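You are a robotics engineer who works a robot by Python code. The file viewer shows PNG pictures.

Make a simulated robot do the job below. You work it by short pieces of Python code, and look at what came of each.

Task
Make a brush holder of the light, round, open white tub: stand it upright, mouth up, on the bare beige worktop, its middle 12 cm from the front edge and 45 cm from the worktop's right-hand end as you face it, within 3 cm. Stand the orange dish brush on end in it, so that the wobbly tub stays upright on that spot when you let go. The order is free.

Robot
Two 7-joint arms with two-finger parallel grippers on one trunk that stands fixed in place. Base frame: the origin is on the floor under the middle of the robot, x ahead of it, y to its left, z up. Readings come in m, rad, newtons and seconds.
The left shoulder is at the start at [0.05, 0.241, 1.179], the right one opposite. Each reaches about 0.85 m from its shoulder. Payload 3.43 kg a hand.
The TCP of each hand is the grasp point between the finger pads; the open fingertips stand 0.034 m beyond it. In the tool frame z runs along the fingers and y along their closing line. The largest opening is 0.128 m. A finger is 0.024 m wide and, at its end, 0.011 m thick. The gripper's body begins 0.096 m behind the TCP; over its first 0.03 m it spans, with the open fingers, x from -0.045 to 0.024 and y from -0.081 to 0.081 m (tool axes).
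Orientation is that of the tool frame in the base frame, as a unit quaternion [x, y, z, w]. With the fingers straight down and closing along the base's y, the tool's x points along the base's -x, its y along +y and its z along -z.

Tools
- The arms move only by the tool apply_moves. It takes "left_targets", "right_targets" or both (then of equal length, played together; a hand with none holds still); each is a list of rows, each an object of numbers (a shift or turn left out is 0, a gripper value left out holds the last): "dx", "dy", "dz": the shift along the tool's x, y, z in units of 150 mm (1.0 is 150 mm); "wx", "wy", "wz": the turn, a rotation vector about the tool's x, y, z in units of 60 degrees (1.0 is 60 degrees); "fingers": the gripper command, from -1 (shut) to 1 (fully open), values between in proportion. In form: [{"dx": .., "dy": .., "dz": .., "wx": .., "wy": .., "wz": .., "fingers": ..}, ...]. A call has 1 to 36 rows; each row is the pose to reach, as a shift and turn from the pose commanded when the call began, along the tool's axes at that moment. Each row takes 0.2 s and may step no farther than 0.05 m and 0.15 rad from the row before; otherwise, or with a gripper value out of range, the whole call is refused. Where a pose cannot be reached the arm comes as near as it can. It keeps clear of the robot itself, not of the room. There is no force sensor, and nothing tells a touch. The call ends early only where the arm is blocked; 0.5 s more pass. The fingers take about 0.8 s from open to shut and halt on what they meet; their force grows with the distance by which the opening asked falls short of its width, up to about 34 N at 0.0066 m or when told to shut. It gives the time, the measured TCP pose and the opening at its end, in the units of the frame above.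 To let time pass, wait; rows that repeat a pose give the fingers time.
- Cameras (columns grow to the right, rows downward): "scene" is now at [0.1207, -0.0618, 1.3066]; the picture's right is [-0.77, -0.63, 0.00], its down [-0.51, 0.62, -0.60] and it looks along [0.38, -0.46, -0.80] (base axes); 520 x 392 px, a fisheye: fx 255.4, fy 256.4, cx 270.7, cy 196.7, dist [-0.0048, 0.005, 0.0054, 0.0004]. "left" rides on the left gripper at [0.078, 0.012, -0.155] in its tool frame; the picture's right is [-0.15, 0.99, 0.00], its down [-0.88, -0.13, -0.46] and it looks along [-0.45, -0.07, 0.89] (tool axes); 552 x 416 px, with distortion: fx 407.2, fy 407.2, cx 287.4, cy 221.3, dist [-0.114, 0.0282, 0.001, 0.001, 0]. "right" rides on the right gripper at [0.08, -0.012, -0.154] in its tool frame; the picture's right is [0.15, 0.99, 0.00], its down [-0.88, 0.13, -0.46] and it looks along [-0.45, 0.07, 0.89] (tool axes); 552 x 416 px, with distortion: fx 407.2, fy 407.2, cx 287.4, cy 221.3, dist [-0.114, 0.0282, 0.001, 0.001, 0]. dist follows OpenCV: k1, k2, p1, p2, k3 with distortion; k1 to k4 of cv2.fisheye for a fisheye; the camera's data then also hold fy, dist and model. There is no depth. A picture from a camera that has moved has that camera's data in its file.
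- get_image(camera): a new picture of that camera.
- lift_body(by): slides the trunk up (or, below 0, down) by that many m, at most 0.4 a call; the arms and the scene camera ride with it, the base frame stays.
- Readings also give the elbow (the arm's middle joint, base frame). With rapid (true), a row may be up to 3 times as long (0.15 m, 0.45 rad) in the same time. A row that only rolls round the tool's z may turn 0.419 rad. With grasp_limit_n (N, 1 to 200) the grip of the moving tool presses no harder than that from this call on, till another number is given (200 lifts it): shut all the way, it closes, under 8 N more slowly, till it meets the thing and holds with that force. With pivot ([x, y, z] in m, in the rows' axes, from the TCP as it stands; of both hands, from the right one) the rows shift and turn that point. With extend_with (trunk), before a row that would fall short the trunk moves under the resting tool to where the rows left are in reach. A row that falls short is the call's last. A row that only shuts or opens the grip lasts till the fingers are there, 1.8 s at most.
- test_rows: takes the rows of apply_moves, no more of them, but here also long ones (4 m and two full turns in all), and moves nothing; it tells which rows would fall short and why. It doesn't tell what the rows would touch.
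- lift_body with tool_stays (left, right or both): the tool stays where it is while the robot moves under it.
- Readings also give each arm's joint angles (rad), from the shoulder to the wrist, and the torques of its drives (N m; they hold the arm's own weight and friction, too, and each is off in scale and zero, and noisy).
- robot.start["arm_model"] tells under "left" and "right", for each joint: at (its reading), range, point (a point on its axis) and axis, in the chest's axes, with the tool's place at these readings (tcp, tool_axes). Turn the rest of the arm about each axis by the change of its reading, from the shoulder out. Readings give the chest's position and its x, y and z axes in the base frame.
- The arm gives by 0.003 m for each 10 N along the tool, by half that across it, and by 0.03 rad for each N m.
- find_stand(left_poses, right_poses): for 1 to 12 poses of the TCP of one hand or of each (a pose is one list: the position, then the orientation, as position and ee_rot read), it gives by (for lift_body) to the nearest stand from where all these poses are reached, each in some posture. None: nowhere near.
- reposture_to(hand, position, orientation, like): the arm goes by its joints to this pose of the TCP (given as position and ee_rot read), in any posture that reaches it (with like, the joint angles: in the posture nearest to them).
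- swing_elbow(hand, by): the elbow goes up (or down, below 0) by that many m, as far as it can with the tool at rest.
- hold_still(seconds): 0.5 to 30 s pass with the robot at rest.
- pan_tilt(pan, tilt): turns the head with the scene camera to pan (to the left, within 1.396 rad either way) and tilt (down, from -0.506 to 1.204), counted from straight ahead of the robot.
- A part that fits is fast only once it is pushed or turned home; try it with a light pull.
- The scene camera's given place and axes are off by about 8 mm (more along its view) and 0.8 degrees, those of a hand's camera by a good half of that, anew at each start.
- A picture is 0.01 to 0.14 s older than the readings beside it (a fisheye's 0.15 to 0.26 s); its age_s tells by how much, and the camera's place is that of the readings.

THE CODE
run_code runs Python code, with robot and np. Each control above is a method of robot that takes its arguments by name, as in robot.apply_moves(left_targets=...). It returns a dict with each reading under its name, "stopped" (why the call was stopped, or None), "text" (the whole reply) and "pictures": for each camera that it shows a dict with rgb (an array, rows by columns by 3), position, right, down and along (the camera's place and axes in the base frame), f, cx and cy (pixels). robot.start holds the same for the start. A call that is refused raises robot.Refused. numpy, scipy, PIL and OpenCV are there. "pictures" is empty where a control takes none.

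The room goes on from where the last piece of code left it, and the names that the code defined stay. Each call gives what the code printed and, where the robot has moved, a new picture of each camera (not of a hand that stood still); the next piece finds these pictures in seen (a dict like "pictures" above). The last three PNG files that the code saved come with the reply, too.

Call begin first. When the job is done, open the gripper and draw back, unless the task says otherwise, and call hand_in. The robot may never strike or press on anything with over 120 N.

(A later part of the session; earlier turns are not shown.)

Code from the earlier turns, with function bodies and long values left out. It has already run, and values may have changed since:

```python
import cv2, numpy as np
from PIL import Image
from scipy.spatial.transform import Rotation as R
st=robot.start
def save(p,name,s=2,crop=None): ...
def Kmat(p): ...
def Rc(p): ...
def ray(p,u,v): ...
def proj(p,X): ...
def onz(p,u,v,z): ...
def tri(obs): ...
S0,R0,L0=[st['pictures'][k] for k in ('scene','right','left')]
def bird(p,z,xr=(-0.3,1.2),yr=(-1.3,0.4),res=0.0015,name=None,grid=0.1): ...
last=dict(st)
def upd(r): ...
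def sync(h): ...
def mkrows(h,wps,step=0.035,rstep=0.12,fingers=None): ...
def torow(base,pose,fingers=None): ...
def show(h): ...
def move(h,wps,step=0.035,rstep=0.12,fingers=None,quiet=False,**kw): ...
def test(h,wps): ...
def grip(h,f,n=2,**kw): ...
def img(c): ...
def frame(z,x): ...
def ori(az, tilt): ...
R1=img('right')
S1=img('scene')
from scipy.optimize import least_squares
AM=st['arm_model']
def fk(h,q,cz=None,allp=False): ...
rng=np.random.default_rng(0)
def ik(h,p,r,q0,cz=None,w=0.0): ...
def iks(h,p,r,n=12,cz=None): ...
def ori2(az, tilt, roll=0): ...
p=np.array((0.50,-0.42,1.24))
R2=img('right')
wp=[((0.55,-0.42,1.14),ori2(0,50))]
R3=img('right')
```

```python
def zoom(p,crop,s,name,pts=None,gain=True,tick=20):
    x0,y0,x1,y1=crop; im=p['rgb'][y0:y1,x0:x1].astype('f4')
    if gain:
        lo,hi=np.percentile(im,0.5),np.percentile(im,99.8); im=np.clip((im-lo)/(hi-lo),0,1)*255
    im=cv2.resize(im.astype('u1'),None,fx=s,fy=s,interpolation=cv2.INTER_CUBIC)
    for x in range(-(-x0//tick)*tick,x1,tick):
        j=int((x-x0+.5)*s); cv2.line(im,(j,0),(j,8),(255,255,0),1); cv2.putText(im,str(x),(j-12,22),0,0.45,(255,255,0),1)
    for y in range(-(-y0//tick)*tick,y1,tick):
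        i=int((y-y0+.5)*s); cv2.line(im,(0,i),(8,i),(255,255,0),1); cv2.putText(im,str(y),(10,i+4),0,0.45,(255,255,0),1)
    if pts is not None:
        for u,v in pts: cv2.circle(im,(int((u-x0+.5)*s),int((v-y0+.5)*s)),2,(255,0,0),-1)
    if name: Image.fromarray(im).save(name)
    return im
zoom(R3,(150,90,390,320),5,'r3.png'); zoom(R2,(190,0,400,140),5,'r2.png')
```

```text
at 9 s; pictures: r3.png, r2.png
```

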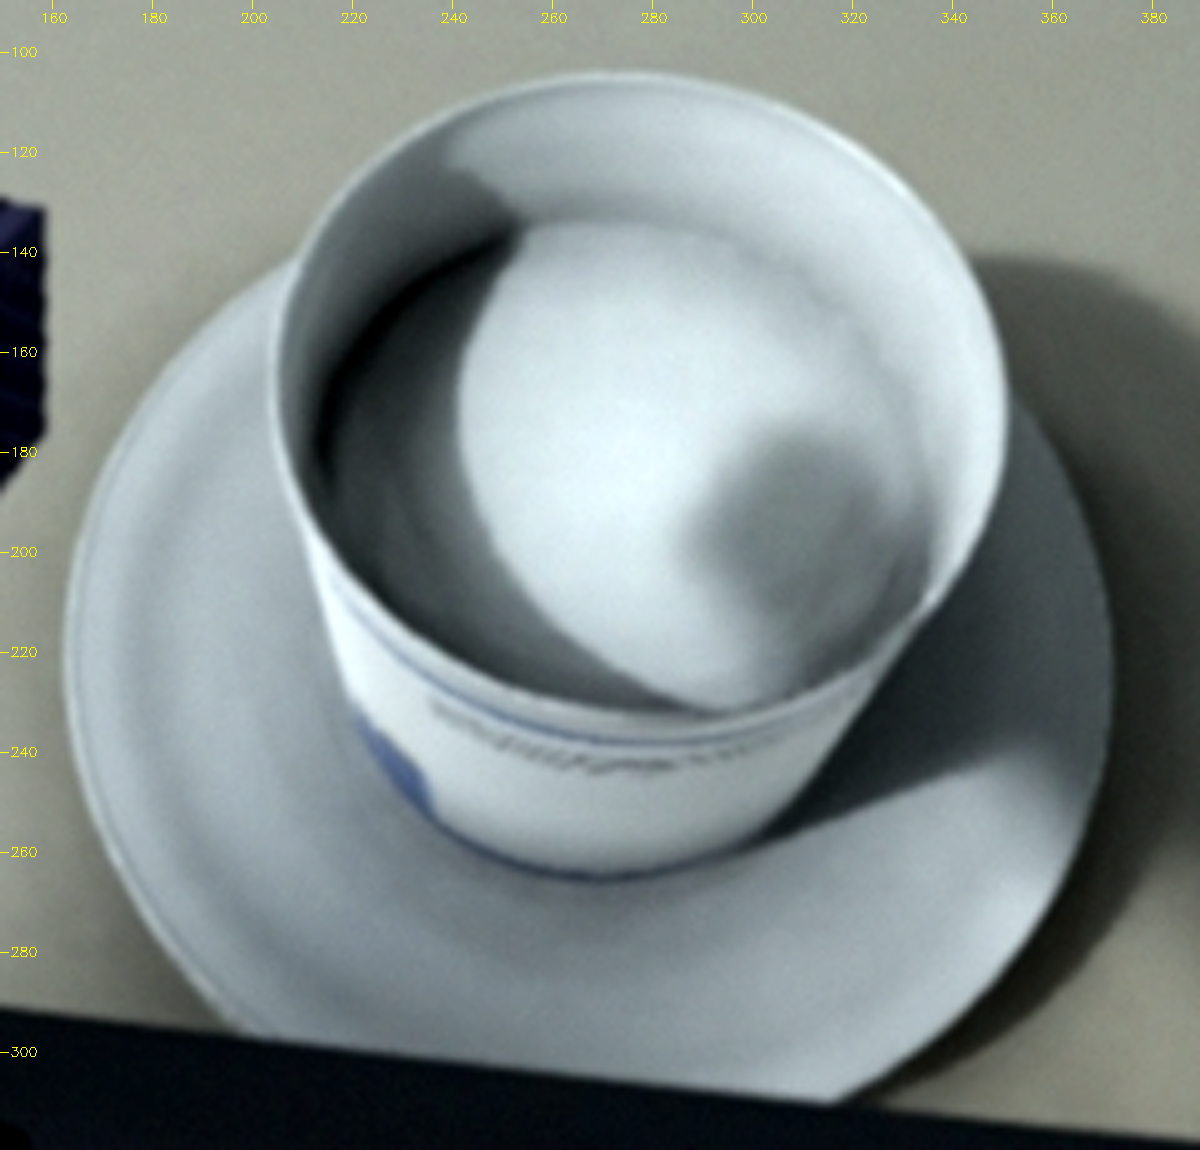

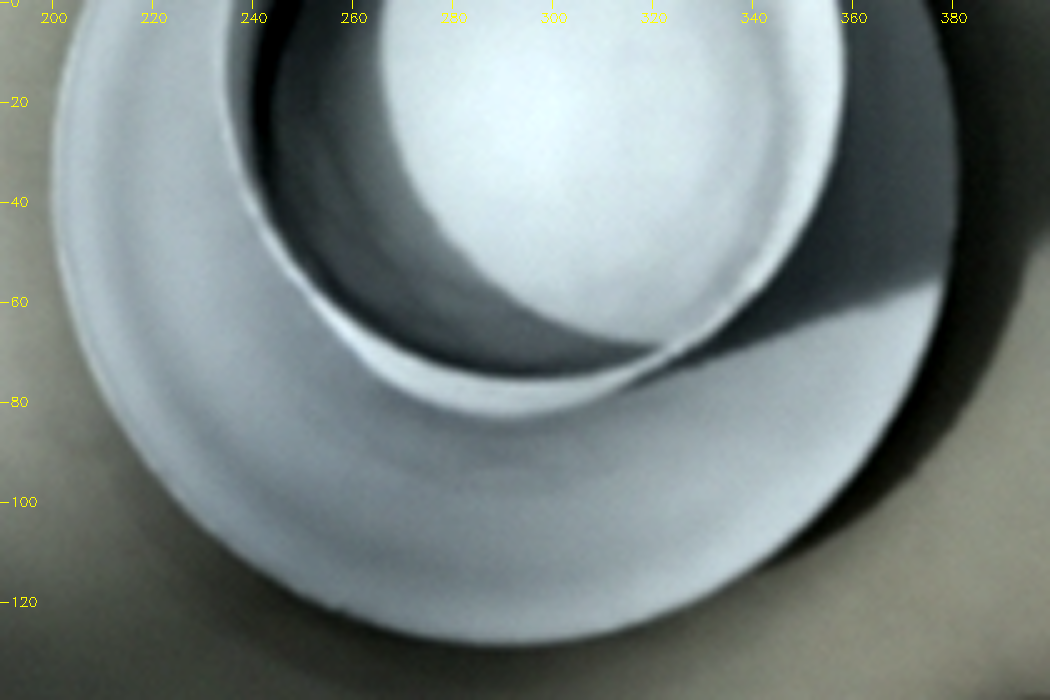

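```python
def zp(crop0,s,pts): return [(crop0[0]+x/s-.5,crop0[1]+y/s-.5) for x,y in pts]
def fitc(obs,x0,fix=None):
    def f(x):
        x=x.copy()
        if fix:
            for k,v in fix.items(): x[k]=v
        e=[]
        for p,pts in obs:
            for u,v in pts:
                X=onz(p,u,v,x[2]); e.append(np.hypot(X[0]-x[0],X[1]-x[1])-x[3])
        return np.array(e)*1000
    s=least_squares(f,np.array(x0,float)); x=s.x
    if fix:
        for k,v in fix.items(): x[k]=v
    return x,np.round(s.fun,1)
def circ(c,n=60):
    t=np.linspace(0,2*np.pi,n,endpoint=False); return np.stack([c[0]+c[3]*np.cos(t),c[1]+c[3]*np.sin(t),np.full(n,c[2])],1)
rim=[(R3,zp((150,90),5,[(620,72),(268,370),(1008,400),(700,720),(420,128),(900,178),(935,603),(400,632)])),
     (R2,zp((190,0),5,[(222,70),(846,70),(530,385),(762,290),(300,280)])),
     (R1,zp((190,0),6,[(220,890),(888,890),(570,1176),(550,595),(800,1075),(320,1080)]))]
c_rim,e=fitc(rim,[.62,-.42,1.02,.055]);print('rim',c_rim,e)
flo=[(R3,zp((150,90),5,[(620,220),(510,238),(400,300),(325,420),(820,300),(910,430),(930,540)])),
     (R1,zp((190,0),6,[(600,1038),(780,955),(850,830),(400,985),(290,840)])),
     (R2,zp((190,0),5,[(262,100),(775,120),(300,250),(500,372)]))]
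c_flo,e=fitc(flo,[.62,-.42,.99,.05]);print('floor',c_flo,e)
base=[(R3,zp((150,90),5,[(600,882),(500,865),(700,868),(440,828),(770,832)])),
      (R1,zp((190,0),6,[(580,384),(460,405),(700,420),(770,470)]))]
c_base,e=fitc(base,[.62,-.42,.92,.045],fix={0:c_rim[0],1:c_rim[1]});print('base',c_base,e)
pl=[(R3,zp((150,90),5,[(64,650),(1114,690),(200,328),(150,925),(1000,968),(1050,455)])),
     (R2,zp((190,0),5,[(50,180),(960,170),(510,647),(200,520),(820,525)])),
     (R1,zp((190,0),6,[(60,590),(1100,590),(570,113),(200,240),(960,915),(150,850)]))]
c_pl,e=fitc(pl,[.62,-.42,.92,.1]);print('plate',c_pl,e)
print('head',tri([(R2,398,161.5),(R0,113,263)]))
```

```text
rim [ 0.6524 -0.4165  0.9995  0.061 ] [ 15.3   3.3   4.   -8.2  12.   12.3  -3.8  -6.1  -0.6  -1.4  -1.3  -0.8
  -0.2   1.6   3.9 -21.8  18.9 -12.5 -14.5]
floor [ 0.6431 -0.4153  0.9884  0.0499] [ 10.    8.7   7.2   4.5   7.4   4.5   3.8 -25.5 -10.3   5.2 -16.6   2.6
   1.5   0.5  -0.4  -3.1]
base [ 0.6524 -0.4165  0.8206  0.0426] [-15.7 -13.   -5.1  -6.    7.    6.9  10.1   6.4   9.4]
plate [ 0.6655 -0.417   0.855   0.1223] [  2.4   4.8  14.3  -5.5  -6.6  11.7  -1.8  -4.7  -0.4  -1.   -0.9  -3.6
  -0.2   8.2   7.5 -12.3 -11.9]
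head (array([ 0.5227, -0.5764,  0.8904]), [array([1.8, 0.5]), array([1.6, 0.1])])
at 9 s; pictures: none, as the robot has not moved
```

```python
for z in (0.98,1.0,1.02,1.04):
    for o in rim: print(z,*fitc([o],[.62,-.42,z,.055],fix={2:z}))
for p in (R1,R2,R3): print({a:b for a,b in p.items() if a in('position','right','down','along','age_s')})
```

```text
0.98 [ 0.6761 -0.4163  0.98    0.0683] [ 0.3  0.1 -0.3  0.4 -0.4  0.3 -0.2 -0.1]
0.98 [ 0.6578 -0.4165  0.98    0.063 ] [-0.1 -0.1 -0.5  0.3  0.4]
0.98 [ 0.6437 -0.4182  0.98    0.0619] [-0.1  0.3  1.3  0.2 -1.2 -0.6]
1.0 [ 0.664  -0.4157  1.      0.064 ] [ 0.3  0.1 -0.3  0.4 -0.4  0.2 -0.2 -0.1]
1.0 [ 0.6522 -0.4161  1.      0.06  ] [-0.1 -0.1 -0.4  0.3  0.3]
1.0 [ 0.6313 -0.419   1.      0.0587] [-0.1  0.3  1.3  0.2 -1.1 -0.6]
1.02 [ 0.6519 -0.4151  1.02    0.0598] [ 0.3  0.  -0.2  0.3 -0.4  0.2 -0.2 -0. ]
1.02 [ 0.6466 -0.4158  1.02    0.0571] [-0.1 -0.1 -0.4  0.3  0.3]
1.02 [ 0.6189 -0.4197  1.02    0.0555] [-0.1  0.3  1.2  0.2 -1.1 -0.5]
1.04 [ 0.6399 -0.4145  1.04    0.0555] [ 0.2  0.  -0.2  0.3 -0.3  0.2 -0.2 -0. ]
1.04 [ 0.6409 -0.4154  1.04    0.0542] [-0.1 -0.1 -0.4  0.3  0.3]
1.04 [ 0.6065 -0.4204  1.04    0.0523] [-0.1  0.3  1.1  0.2 -1.  -0.5]
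{'position': array([ 0.4024, -0.4325,  1.3695]), 'right': array([-0.1452,  0.9887, -0.0365]), 'down': array([0.7368, 0.1327, 0.663 ]), 'along': array([ 0.6604,  0.0694, -0.7477]), 'age_s': 0.099}
{'position': array([ 0.5366, -0.4087,  1.411 ]), 'right': array([ 0.1387, -0.9897,  0.0356]), 'down': array([-0.9682, -0.128 ,  0.2147]), 'along': array([-0.2079, -0.0643, -0.976 ]), 'age_s': 0.118}
{'position': array([ 0.4819, -0.4068,  1.3017]), 'right': array([ 0.0937, -0.9894,  0.1109]), 'down': array([-0.9141, -0.1296, -0.3842]), 'along': array([ 0.3945, -0.0654, -0.9166]), 'age_s': 0.118}
at 9 s; pictures: none, as the robot has not moved
```

```python
P=np.array(last['right_position']);O=R.from_quat(last['right_ee_rot'])
print(O.inv().apply(R3['position']-P), O.inv().apply(Rc(R3).T))
pts=[P+O.apply([x,y,0.034]) for x in(0.012,-0.012) for y in (-0.064,0.064)]
uv=proj(R3,pts);print(uv)
zoom(R3,(100,90,470,260),4,'r3.png',pts=uv)
a=bird(R1,0.89,xr=(0.3,1.1),yr=(-0.9,-0.1),res=0.0015);b=bird(R2,0.89,xr=(0.3,1.1),yr=(-0.9,-0.1),res=0.0015);c=bird(R3,0.89,xr=(0.3,1.1),yr=(-0.9,-0.1),res=0.0015);d=bird(S1,0.89,xr=(0.3,1.1),yr=(-0.9,-0.1),res=0.0015)
Image.fromarray(np.vstack([np.hstack([a,b]),np.hstack([c,d])])).save('b.png')
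```

```text
[ 0.0806 -0.0135 -0.1553] [[ 0.147   0.9891  0.0021]
 [-0.8792  0.1316 -0.4579]
 [-0.4533  0.0655  0.889 ]]
[[165.4013 153.7558]
 [419.2651 189.5184]
 [164.6118 198.1577]
 [406.3622 230.5646]]
at 9 s; pictures: r3.png, b.png
```

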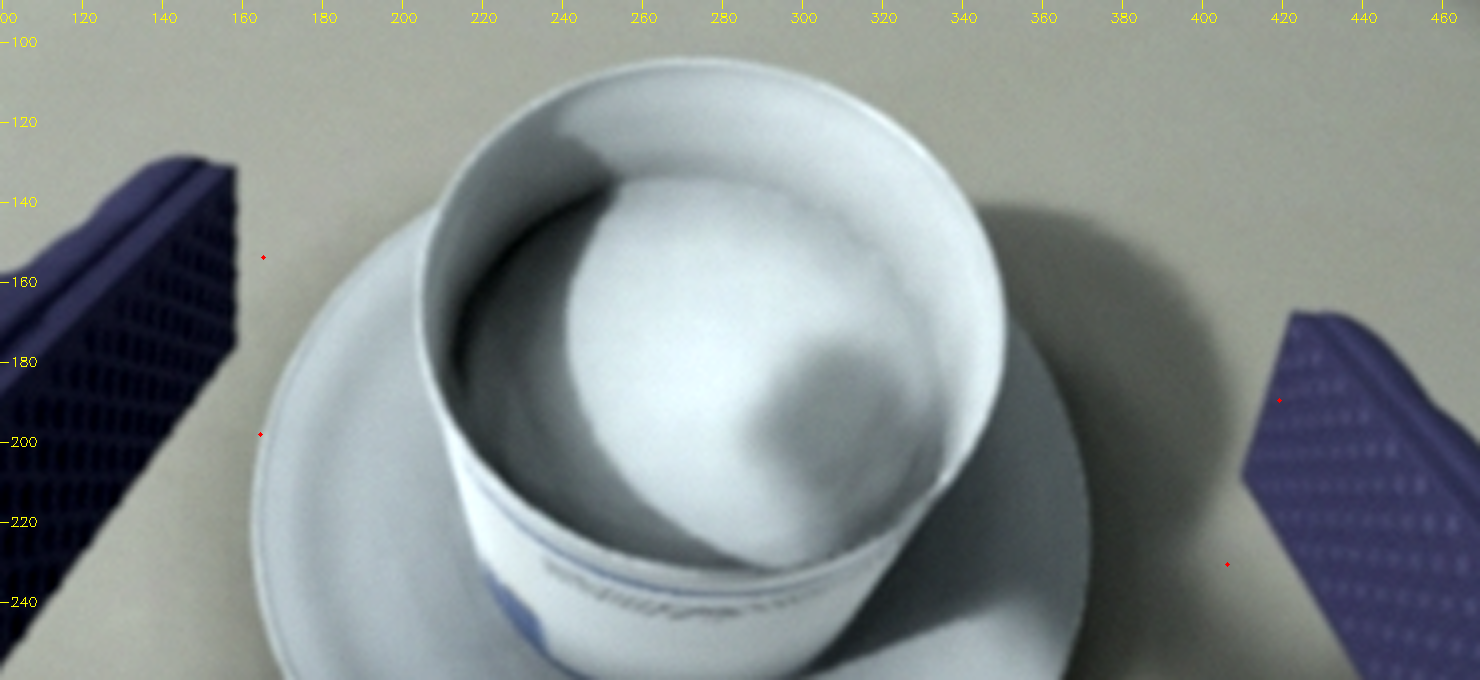

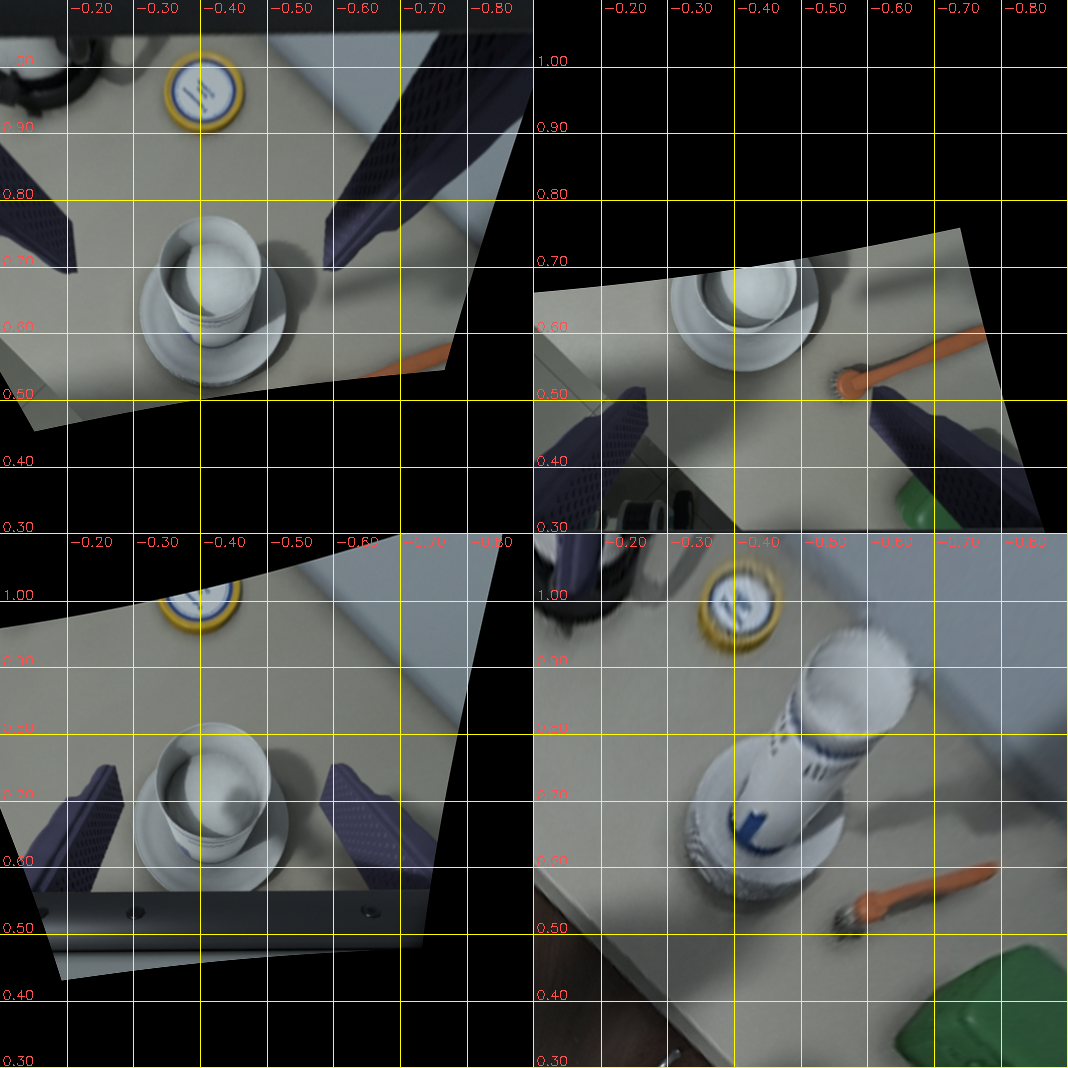

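```python
def plan(h,wps,cz=None,q=None):
    q=np.array(last[h+'_joint angles']) if q is None else q; 
    for p,r in mkrows(h,wps,0.06,0.25):
        q,e,m=ik(h,p,r,q,cz)
        P,O,J=fk(h,q,cz,True)
        print(np.round(q,2),'e%.3f m%.2f'%(e,m),'elb',np.round(J[3],2),'wr',np.round(J[5],2))
    return q
wp=[((0.49,-0.42,1.12),ori2(0,60)),((0.48,-0.43,1.05),ori2(0,80))]
plan('right',wp);test('right',wp)
```

```text
[ 0.19  1.95 -0.12  2.09 -1.83  0.64  0.78] e0.000 m0.42 elb [ 0.05 -0.53  1.29] wr [ 0.33 -0.42  1.27]
[ 0.48  2.   -0.49  2.24 -2.09  0.51  1.  ] e0.000 m0.27 elb [ 0.01 -0.53  1.29] wr [ 0.29 -0.42  1.24]
[ 0.84  1.89 -1.02  2.31 -2.82  0.46  1.45] e0.000 m0.04 elb [-0.   -0.54  1.24] wr [ 0.26 -0.42  1.17]
[ 2.36  2.09 -2.47  2.3  -2.86  0.45  0.92] e0.000 m0.00 elb [-0.04 -0.52  1.07] wr [ 0.25 -0.43  1.09]
every row is in reach
at 9 s; pictures: scene
```

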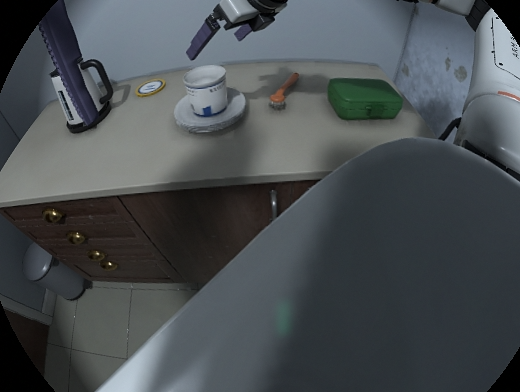

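```python
wp=[((0.52,-0.50,1.2),ori2(-20,45)),((0.48,-0.62,1.2),ori2(-45,40))]
plan('right',wp);test('right',wp)
r=move('right',wp); R4=img('right');save(R4,'r4.png',2)
wp=[((0.25,-0.68,1.22),ori2(-70,35))]
plan('right',wp);test('right',wp)
```

```text
[-0.03  2.06  0.17  1.86 -1.56  0.85  0.71] e0.000 m0.50 elb [ 0.07 -0.51  1.33] wr [ 0.36 -0.43  1.33]
[ 0.    2.13  0.16  1.77 -1.49  0.98  0.75] e0.000 m0.43 elb [ 0.07 -0.5   1.35] wr [ 0.36 -0.44  1.37]
[ 0.02  2.14  0.11  1.71 -1.5   1.03  0.81] e0.000 m0.42 elb [ 0.07 -0.5   1.35] wr [ 0.36 -0.46  1.37]
[ 0.01  2.16  0.08  1.63 -1.5   1.09  0.85] e0.000 m0.40 elb [ 0.07 -0.5   1.35] wr [ 0.37 -0.49  1.38]
[-0.02  2.18  0.05  1.53 -1.49  1.14  0.89] e0.000 m0.39 elb [ 0.07 -0.5   1.36] wr [ 0.37 -0.51  1.38]
every row is in reach
right pos [ 0.4806 -0.6213  1.2014] rot [ 0.868 -0.359  0.316  0.131] gap 0.128 
  q [-0.023, 2.182, 0.051, 1.527, -1.482, 1.134, 0.883] elbow [0.0726, -0.4945, 1.3547] chest 1.1785 
  tau [6.33, 11.77, 6.19, -3.83, -0.49, -0.3, -0.01]
[ 0.21  2.19 -0.13  1.63 -1.49  1.21  0.95] e0.000 m0.38 elb [ 0.03 -0.5   1.36] wr [ 0.33 -0.52  1.39]
[ 0.41  2.24 -0.31  1.7  -1.47  1.27  0.98] e0.000 m0.33 elb [-0.01 -0.49  1.36] wr [ 0.29 -0.53  1.4 ]
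[ 0.57  2.31 -0.45  1.74 -1.44  1.32  0.99] e0.000 m0.25 elb [-0.04 -0.48  1.36] wr [ 0.25 -0.54  1.41]
[ 0.69  2.39 -0.57  1.76 -1.42  1.36  0.97] e0.000 m0.17 elb [-0.08 -0.46  1.36] wr [ 0.2  -0.55  1.41]
every row is in reach
at 11 s; pictures: scene, right, r4.png
```

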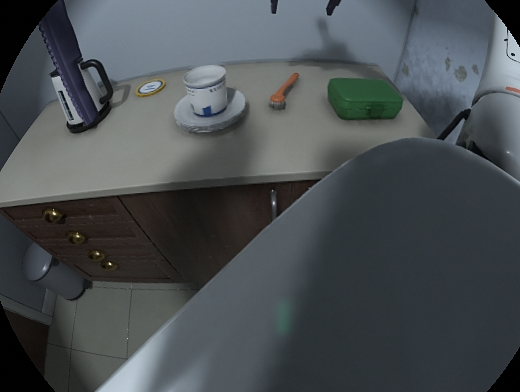

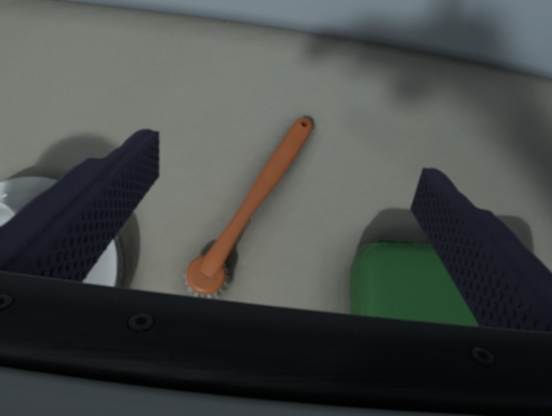

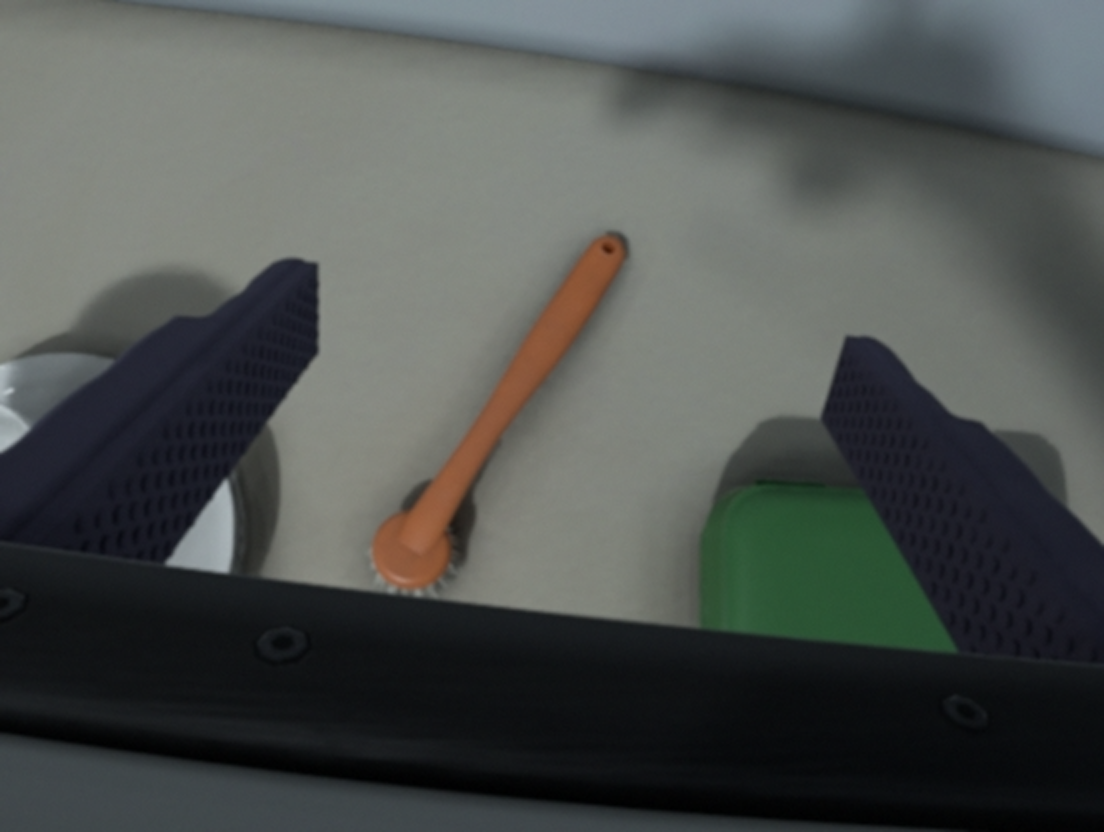

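```python
wp=[((0.28,-0.66,1.22),ori2(-70,35))]
r=move('right',wp); R5=img('right');save(R5,'r5.png',2)
wp=[((0.15,-0.62,1.2),ori2(-95,32))]
plan('right',wp);test('right',wp)
r=move('right',wp); R6=img('right');save(R6,'r6.png',2)
```

```text
right pos [ 0.2795 -0.6594  1.2203] rot [ 0.782 -0.544  0.251  0.171] gap 0.128 
  q [0.649, 2.309, -0.45, 1.782, -1.475, 1.438, 1.073] elbow [-0.0589, -0.4762, 1.3512] chest 1.1789 
  tau [0.58, 8.98, 6.03, -3.71, -0.59, -0.17, -0.04]
[ 0.71  2.39 -0.52  1.87 -1.45  1.49  1.21] e0.000 m0.17 elb [-0.08 -0.46  1.36] wr [ 0.21 -0.52  1.41]
[ 0.78  2.48 -0.58  1.96 -1.42  1.54  1.32] e0.000 m0.09 elb [-0.1  -0.44  1.36] wr [ 0.19 -0.51  1.4 ]
[ 0.84  2.57 -0.64  2.03 -1.39  1.58  1.42] e0.000 m0.00 elb [-0.13 -0.42  1.36] wr [ 0.16 -0.5   1.4 ]
every row is in reach
right pos [ 0.1497 -0.6214  1.2006] rot [-0.649  0.709 -0.186 -0.202] gap 0.128 
  q [0.934, 2.457, -0.609, 2.032, -1.463, 1.716, 1.44] elbow [-0.1265, -0.4441, 1.3331] chest 1.1787 
  tau [-2.49, 5.85, 5.8, -3.63, -0.54, 0.05, -0.02]
at 14 s; pictures: scene, right, r5.png, r6.png
```

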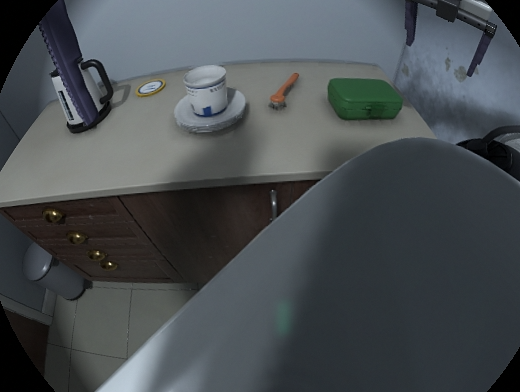

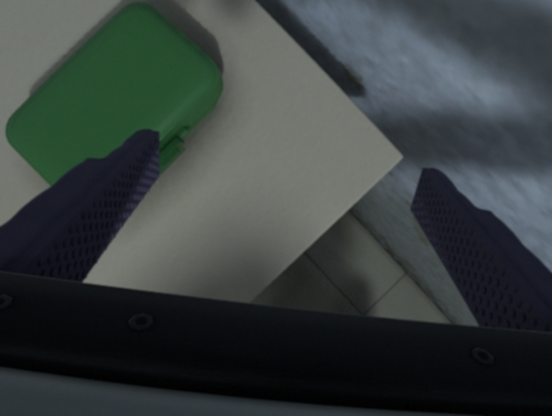

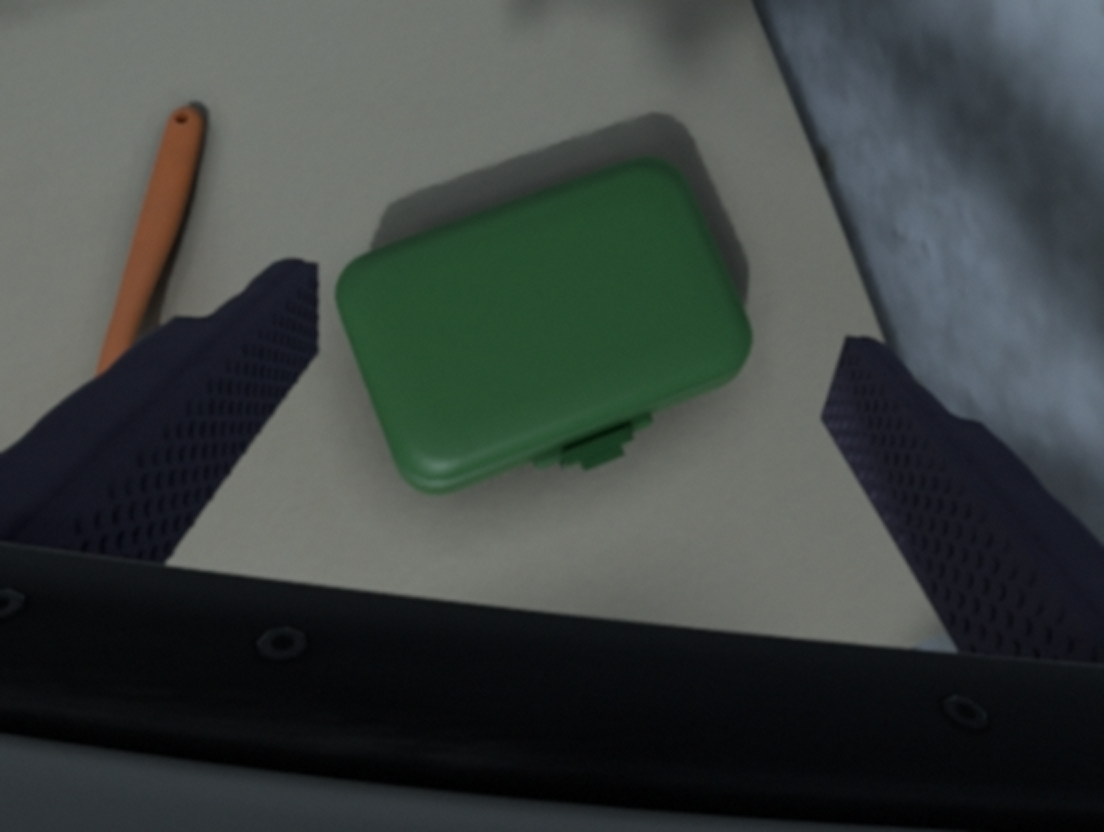

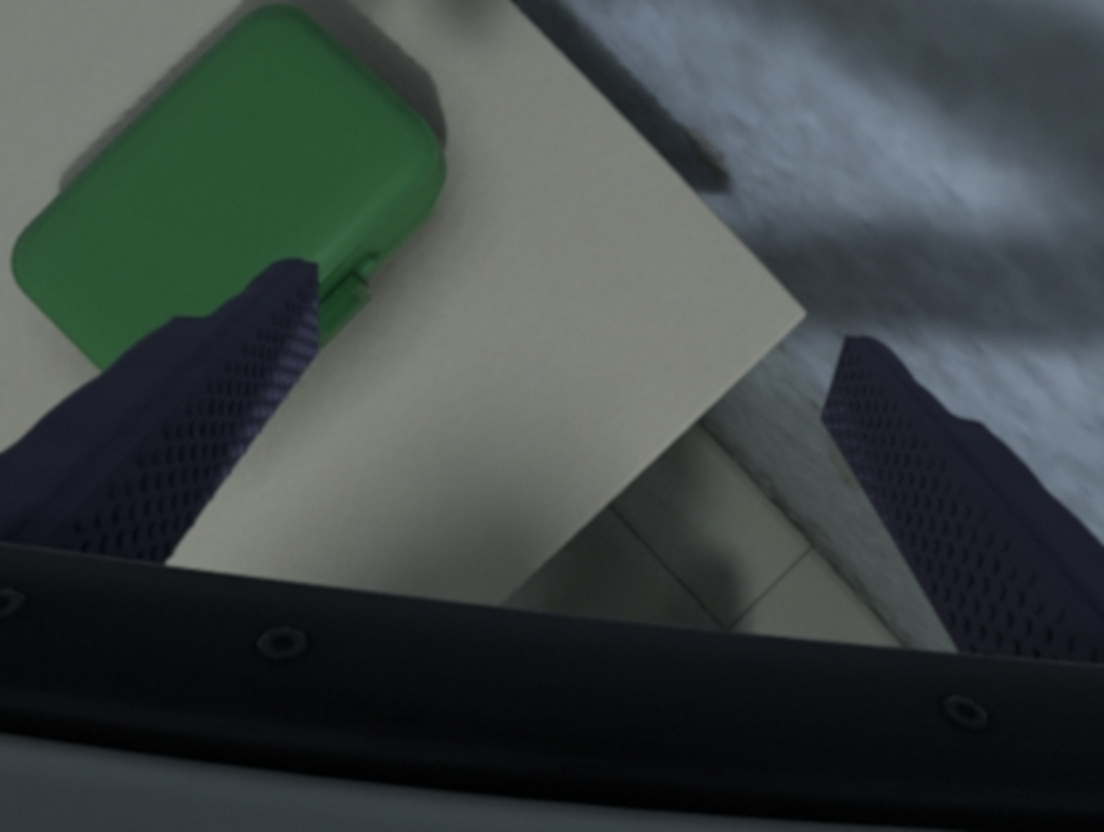

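```python
print('corner',onz(R6,403,157,0.89),'wall base',onz(R6,405,273,0),onz(R6,350,212,0))
r=move('right',[((0.28,-0.55,1.2),ori2(-60,32))]); R7=img('right');save(R7,'r7.png',2)
wp=[((0.42,-0.40,1.2),ori2(-25,45))]
plan('right',wp)
r=move('right',wp); R8=img('right');save(R8,'r8.png',2)
wp=[((0.48,-0.36,1.12),ori2(-25,62)),((0.50,-0.35,1.06),ori2(-25,78))]
plan('right',wp);test('right',wp)
```

```text
corner [-0.0147 -0.7348  0.89  ] wall base [-0.3538 -0.558   0.    ] [-0.1529 -0.7615  0.    ]
right pos [ 0.2803 -0.5517  1.201 ] rot [ 0.833 -0.48   0.238  0.136] gap 0.128 
  q [0.799, 2.231, -0.337, 2.079, -1.415, 1.604, 1.189] elbow [-0.0692, -0.4896, 1.3205] chest 1.1787 
  tau [1.07, 7.08, 5.2, -3.2, -0.6, -0.27, -0.01]
[ 0.72  2.18 -0.22  2.15 -1.43  1.54  1.21] e0.000 m0.36 elb [-0.05 -0.5   1.32] wr [ 0.23 -0.41  1.39]
[ 0.6   2.15 -0.08  2.2  -1.46  1.46  1.22] e0.000 m0.31 elb [-0.03 -0.5   1.33] wr [ 0.24 -0.38  1.38]
[ 0.45  2.15  0.05  2.23 -1.49  1.35  1.22] e0.000 m0.28 elb [-0.01 -0.5   1.34] wr [ 0.25 -0.35  1.38]
[ 0.29  2.17  0.18  2.24 -1.53  1.21  1.2 ] e0.000 m0.27 elb [ 0.02 -0.49  1.36] wr [ 0.27 -0.33  1.37]
right pos [ 0.4195 -0.4     1.2007] rot [ 0.902 -0.199  0.373  0.081] gap 0.128 
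  q [0.279, 2.138, 0.206, 2.236, -1.548, 1.255, 1.201] elbow [0.0239, -0.5018, 1.3494] chest 1.1787 
  tau [4.57, 7.13, 5.05, -4.15, -0.81, -0.25, -0.04]
[ 0.06  2.14  0.24  2.38 -1.92  1.17  1.54] e0.000 m0.14 elb [ 0.06 -0.5   1.35] wr [ 0.28 -0.3   1.3 ]
[-0.28  2.21  0.34  2.44 -2.33  1.23  1.92] e0.000 m0.08 elb [ 0.12 -0.49  1.36] wr [ 0.29 -0.27  1.23]
[-0.54  2.25  0.35  2.47 -2.67  1.38  2.16] e0.000 m0.05 elb [ 0.17 -0.48  1.34] wr [ 0.29 -0.26  1.17]
[-0.73  2.55  0.22  2.43 -2.86  1.52  2.58] e0.000 m0.00 elb [ 0.24 -0.41  1.36] wr [ 0.29 -0.25  1.11]
every row is in reach
at 17 s; pictures: scene, right, r7.png, r8.png
```

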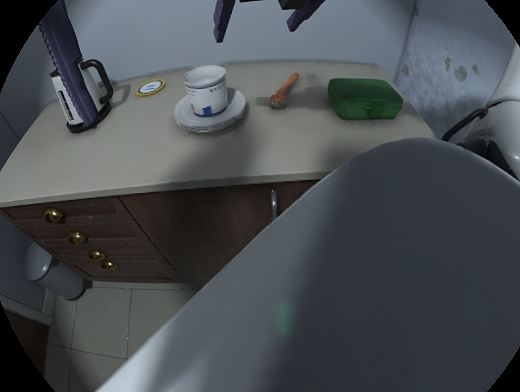

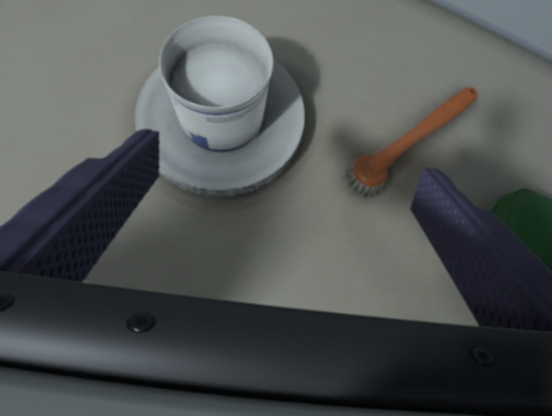

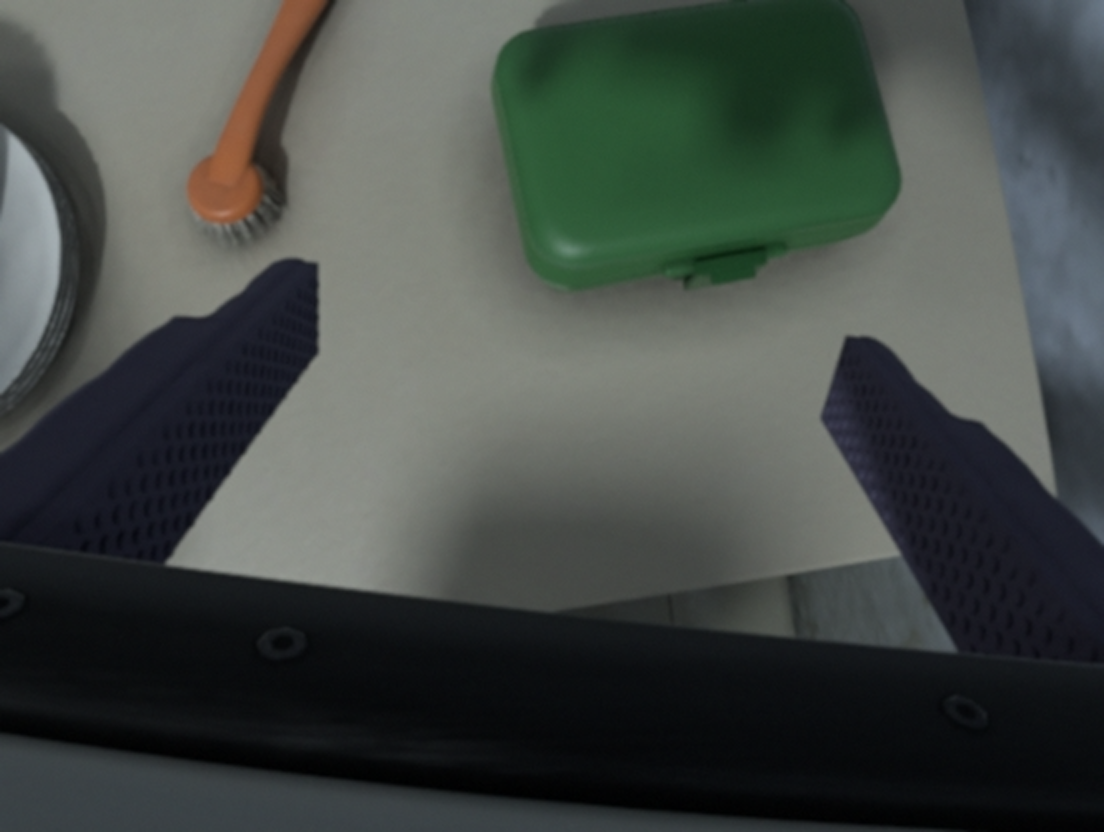

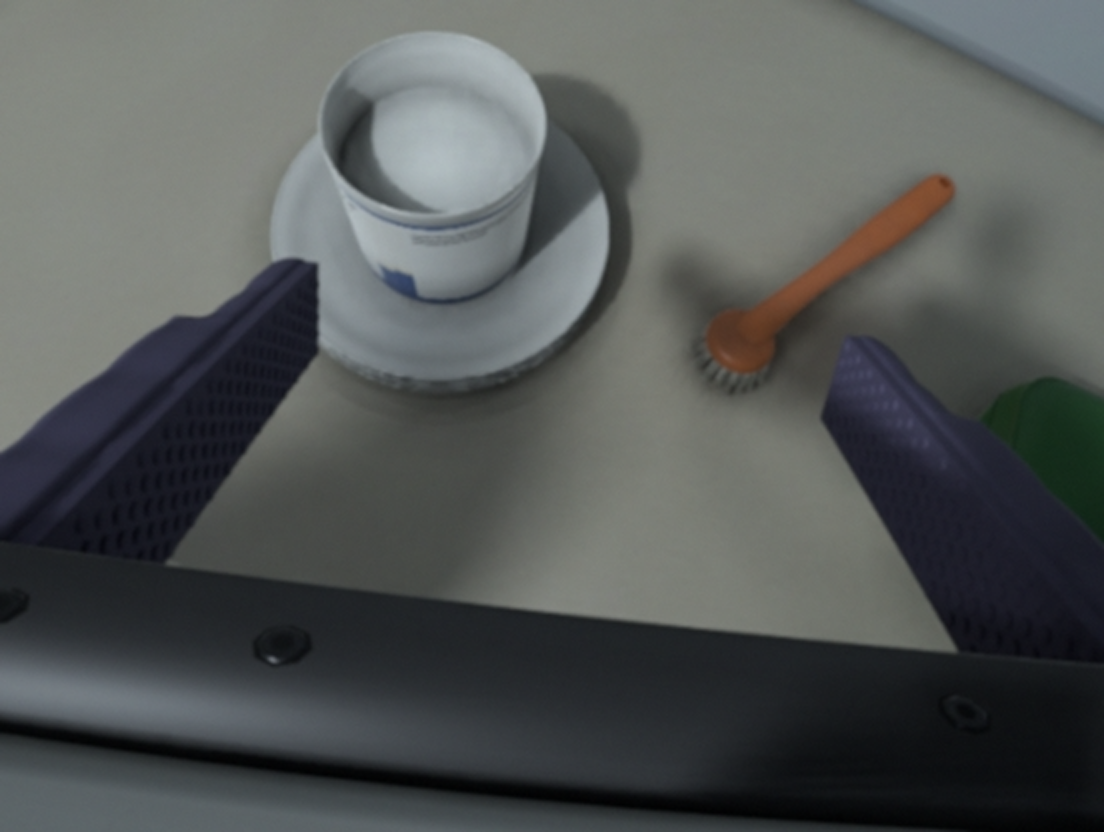

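```python
from scipy.ndimage import map_coordinates, gaussian_filter
def edgepts(p,a,b,n=10,w=5):
    g=gaussian_filter(p['rgb'].astype(float).mean(2),0.7); a=np.array(a,float);b=np.array(b,float)
    t=(b-a)/np.linalg.norm(b-a); nn=np.array([-t[1],t[0]]); s=np.arange(-w,w+.01,0.1); out=[]
    for f in np.linspace(0,1,n):
        c=a+(b-a)*f; pr=0
        for k in (-2,-1,0,1,2):
            q=c+k*t+s[:,None]*nn; pr=pr+map_coordinates(g,[q[:,1],q[:,0]],order=3,mode='nearest')
        i=np.argmax(np.abs(np.gradient(pr))); out.append(c+s[i]*nn)
    return np.array(out)
front=[(R2,edgepts(R2,(5,4),(110,133))),(R2,edgepts(R2,(165,201),(245,296),6)),(R6,edgepts(R6,(395,163),(258,296))),(R7,edgepts(R7,(295,303),(440,278),6)),(R1,edgepts(R1,(486,6),(548,165),8))]
rightE=[(R5,edgepts(R5,(379,6),(440,162))),(R6,edgepts(R6,(260,4),(397,150))),(R7,edgepts(R7,(483,8),(526,238)))]
ims=[]
for p in (R2,R6,R7,R1,R5):
    pts=np.vstack([e for q,e in front+rightE if q is p]); ims.append(zoom(p,(0,0,552,330),1,None,pts=pts,tick=100))
Image.fromarray(np.vstack([np.hstack(ims[:3]),np.hstack(ims[3:]+[ims[0]*0])])).save('e.png')
zoom(R8,(120,0,320,210),5,'r8.png')
ims=[zoom(p,(x-30,y-30,x+30,y+30),6,None,tick=10) for p,x,y in[(R4,304,124),(R5,90,59),(R8,472,91),(R0,113,263),(R2,398,161),(R4,205,275),(R7,112,94),(R8,370,169)]]
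Image.fromarray(np.vstack([np.hstack(ims[:4]),np.hstack(ims[4:])])).save('f.png')
```

```text
at 17 s; pictures: e.png, r8.png, f.png
```

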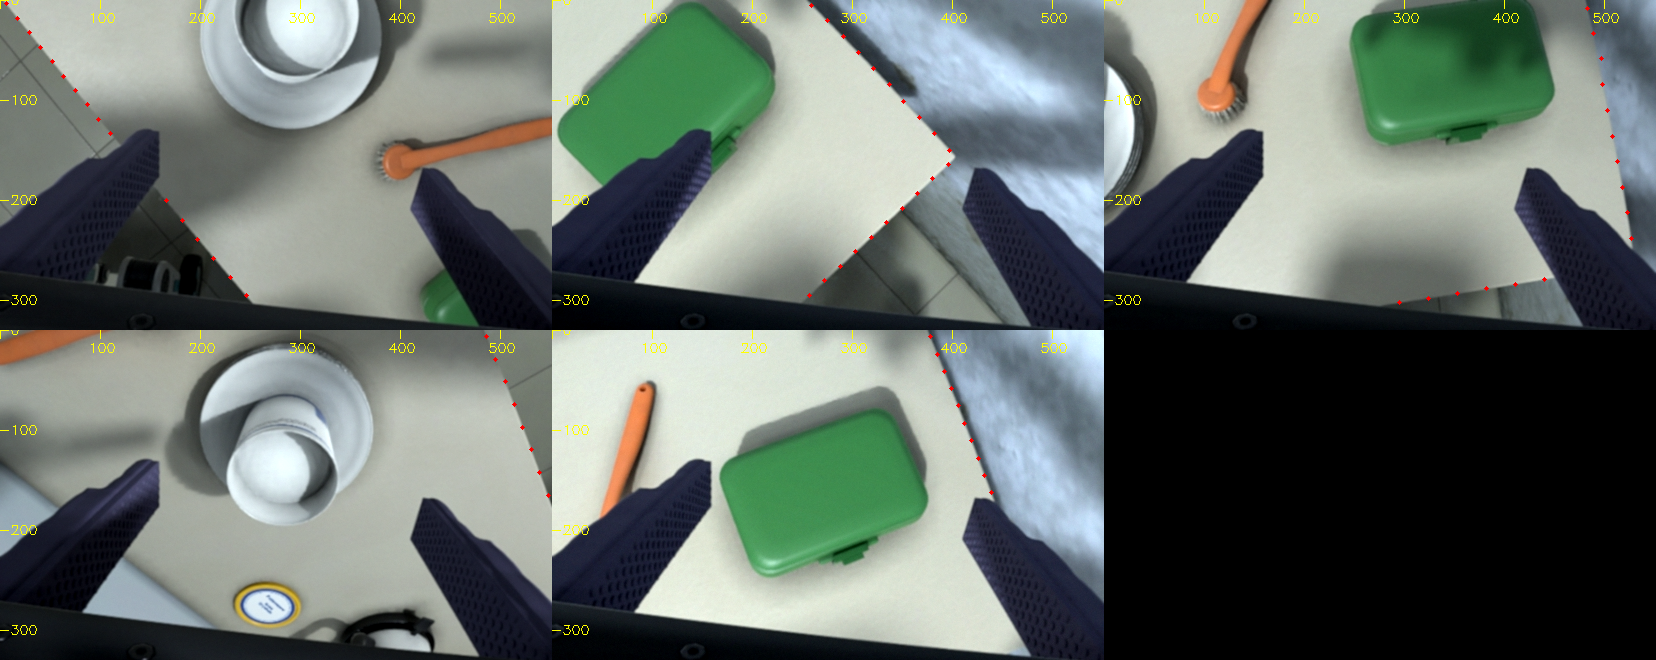

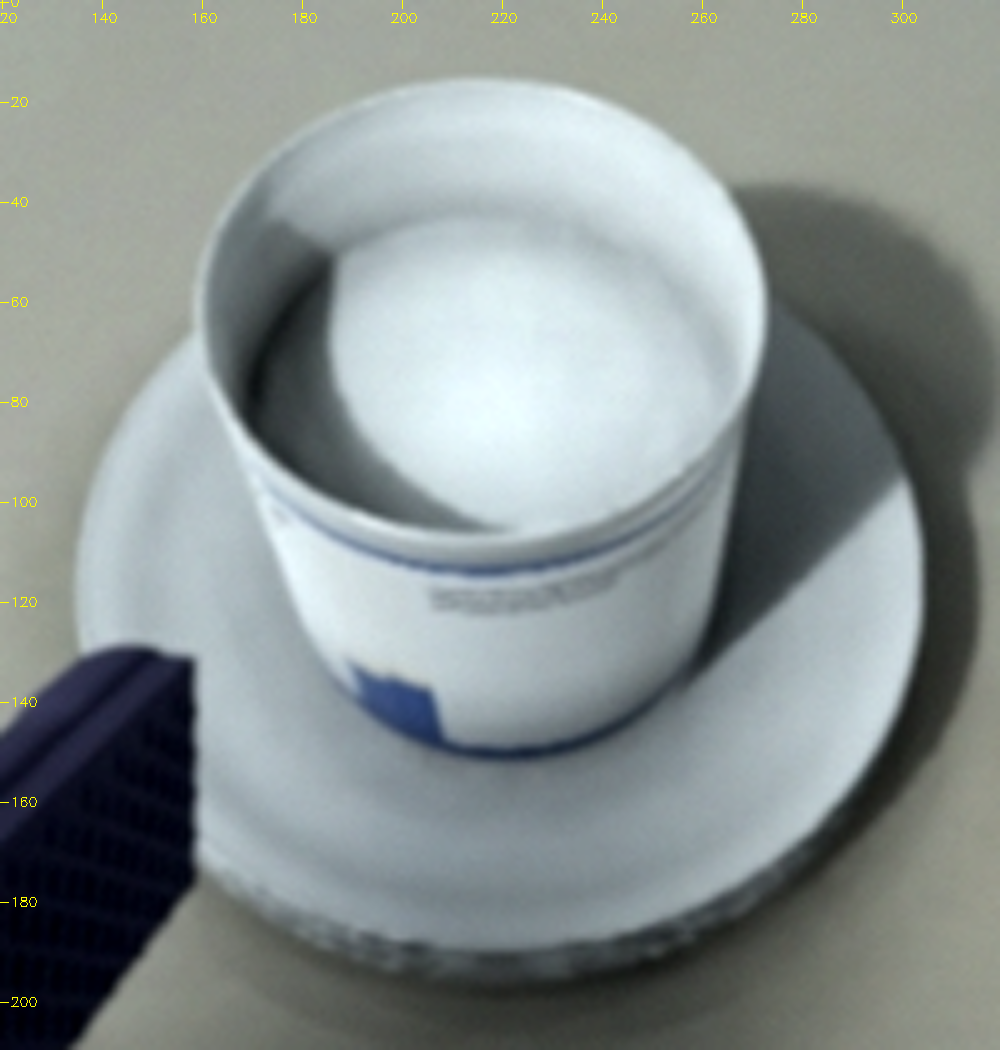

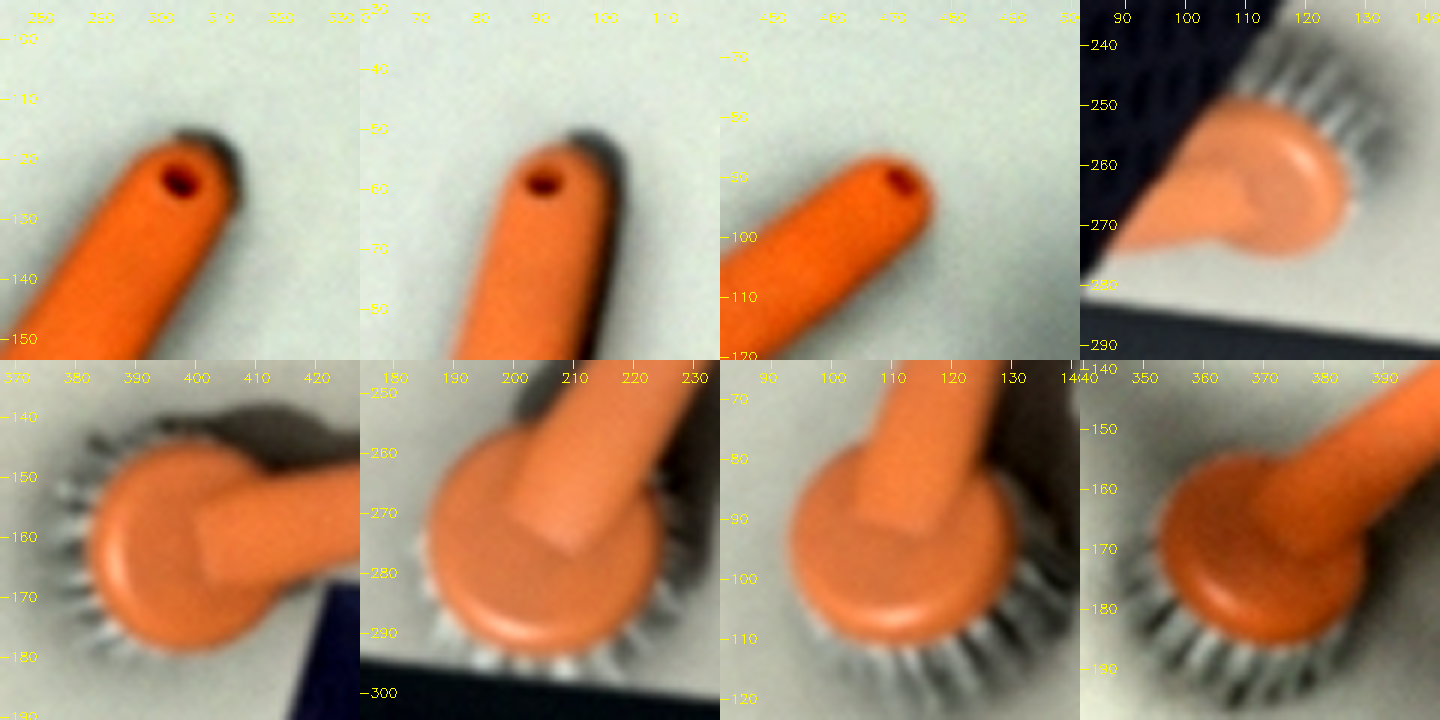

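```python
def corr(p,d):
    q=dict(p); M=Rc(p); q['position']=p['position']+M@d[:3]; M2=M@R.from_rotvec(d[3:6]).as_matrix()
    q['right'],q['down'],q['along']=M2.T; return q
rim=rim[:3]+[(R8,zp((120,0),5,[(490,77),(194,310),(768,300),(480,538),(300,133),(690,150),(330,500),(640,505)]))]
pl=pl[:3]+[(R8,zp((120,0),5,[(75,580),(925,580),(500,950),(130,400),(860,390),(800,835),(300,910)]))]
flo=flo[:3]+[(R8,zp((120,0),5,[(480,213),(335,255),(265,350),(620,245),(700,320)]))]
base=base[:2]+[(R8,zp((120,0),5,[(510,760),(440,750),(600,742),(680,690),(370,714)]))]
hole=[(R4,303.6,124),(R5,90.1,58.8),(R8,471.6,90.8)]
head=[(R0,112,262.2),(R2,398.8,161.3),(R4,205.2,274.7),(R7,111.8,93.6),(R8,369.8,170.2)]
# nominal tool->cam for fingertip constraint
tipP,tipO=np.array(st['right_position']),R.from_quat(st['right_ee_rot'])
tipuv=[(158.7,131),(422.7,167),(159,176),(410,208.5)]
def res(x,parts=False):
    d=x[:6]; C={}
    def c(p):
        if id(p) not in C: C[id(p)]=corr(p,d)
        return C[id(p)]
    out={}
    for nm,obs,cc in(('rim',rim,x[6:10]),('pl',pl,x[10:14])):
        e=[]
        for p,pts in obs:
            for u,v in pts:
                X=onz(c(p),u,v,cc[2]); e.append((np.hypot(X[0]-cc[0],X[1]-cc[1])-cc[3])*1000)
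        out[nm]=np.array(e)
    for nm,obs,X in(('hole',hole,x[14:17]),('head',head,x[17:20])):
        out[nm]=np.concatenate([(proj(c(p),X)[0]-[u,v])*1.2 for p,u,v in obs])
    cx,cy,zt,a=x[20:24]; u1=np.array([np.cos(a),np.sin(a)]); u2=np.array([np.sin(a),-np.cos(a)])
    out['front']=np.array([(onz(c(p),u,v,zt)[:2]-[cx,cy])@u2*600 for p,pts in front for u,v in pts])
    out['right']=np.array([(onz(c(p),u,v,zt)[:2]-[cx,cy])@u1*600 for p,pts in rightE for u,v in pts])
    tp=[tipP+tipO.apply([xx,y,0.034]) for xx in(0.012,-0.012) for y in (-0.064,0.064)]
    out['tip']=((proj(c(R0),tp)-tipuv).ravel())*WT
    out['prior']=np.r_[d[:3]/0.01,d[3:]/0.03]
    return out if parts else np.concatenate(list(out.values()))
x0=np.r_[np.zeros(6),.63,-.416,1.03,.056,.63,-.417,.93,.1,.6,-.78,.9,.52,-.57,.92,-.015,-.735,.89,np.pi/4]
for WT in (0.0,0.4):
    s=least_squares(res,x0,x_scale=0.01); X=s.x
    print('WT',WT,'d',X[:3],np.degrees(X[3:6]),'\nrim',X[6:10],'plate',X[10:14],'\nhole',X[14:17],'head',X[17:20],'\ncorner',X[20:23],np.degrees(X[23]))
    print({k:round(float(np.sqrt(np.mean(v**2))),2) for k,v in res(X,True).items()})
    WT=1;print(res(X,True)['tip'])
```

```text
WT 0.0 d [0.0008 0.0075 0.0009] [-1.0815 -0.0682  0.248 ] 
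rim [ 0.6275 -0.4175  1.0352  0.0548] plate [ 0.6263 -0.4168  0.9438  0.0995] 
hole [ 0.5831 -0.7637  0.9134] head [ 0.5071 -0.5629  0.9361] 
corner [-0.0111 -0.7145  0.9025] 44.81979894700556
{'rim': 0.72, 'pl': 1.06, 'hole': 1.1, 'head': 0.75, 'front': 0.4, 'right': 0.9, 'tip': 0.0, 'prior': 0.41}
[ 0.5821 -2.598  -7.7447 -3.208  -0.0078 -2.0308 -7.686  -2.5111]
WT 0.4 d [-0.0005  0.0064  0.0022] [-1.1728  0.0688  0.2809] 
rim [ 0.6276 -0.4173  1.035   0.0546] plate [ 0.6259 -0.4167  0.9444  0.099 ] 
hole [ 0.5834 -0.7644  0.9116] head [ 0.5075 -0.5632  0.9345] 
corner [-0.0108 -0.7147  0.9018] 44.8142944688848
{'rim': 0.75, 'pl': 1.06, 'hole': 1.26, 'head': 0.78, 'front': 0.42, 'right': 0.9, 'tip': 1.21, 'prior': 0.4}
[ 1.2169 -1.6914 -5.4521 -2.1138  0.5889 -0.8421 -5.6153 -1.2743]
at 17 s; pictures: none, as the robot has not moved
```

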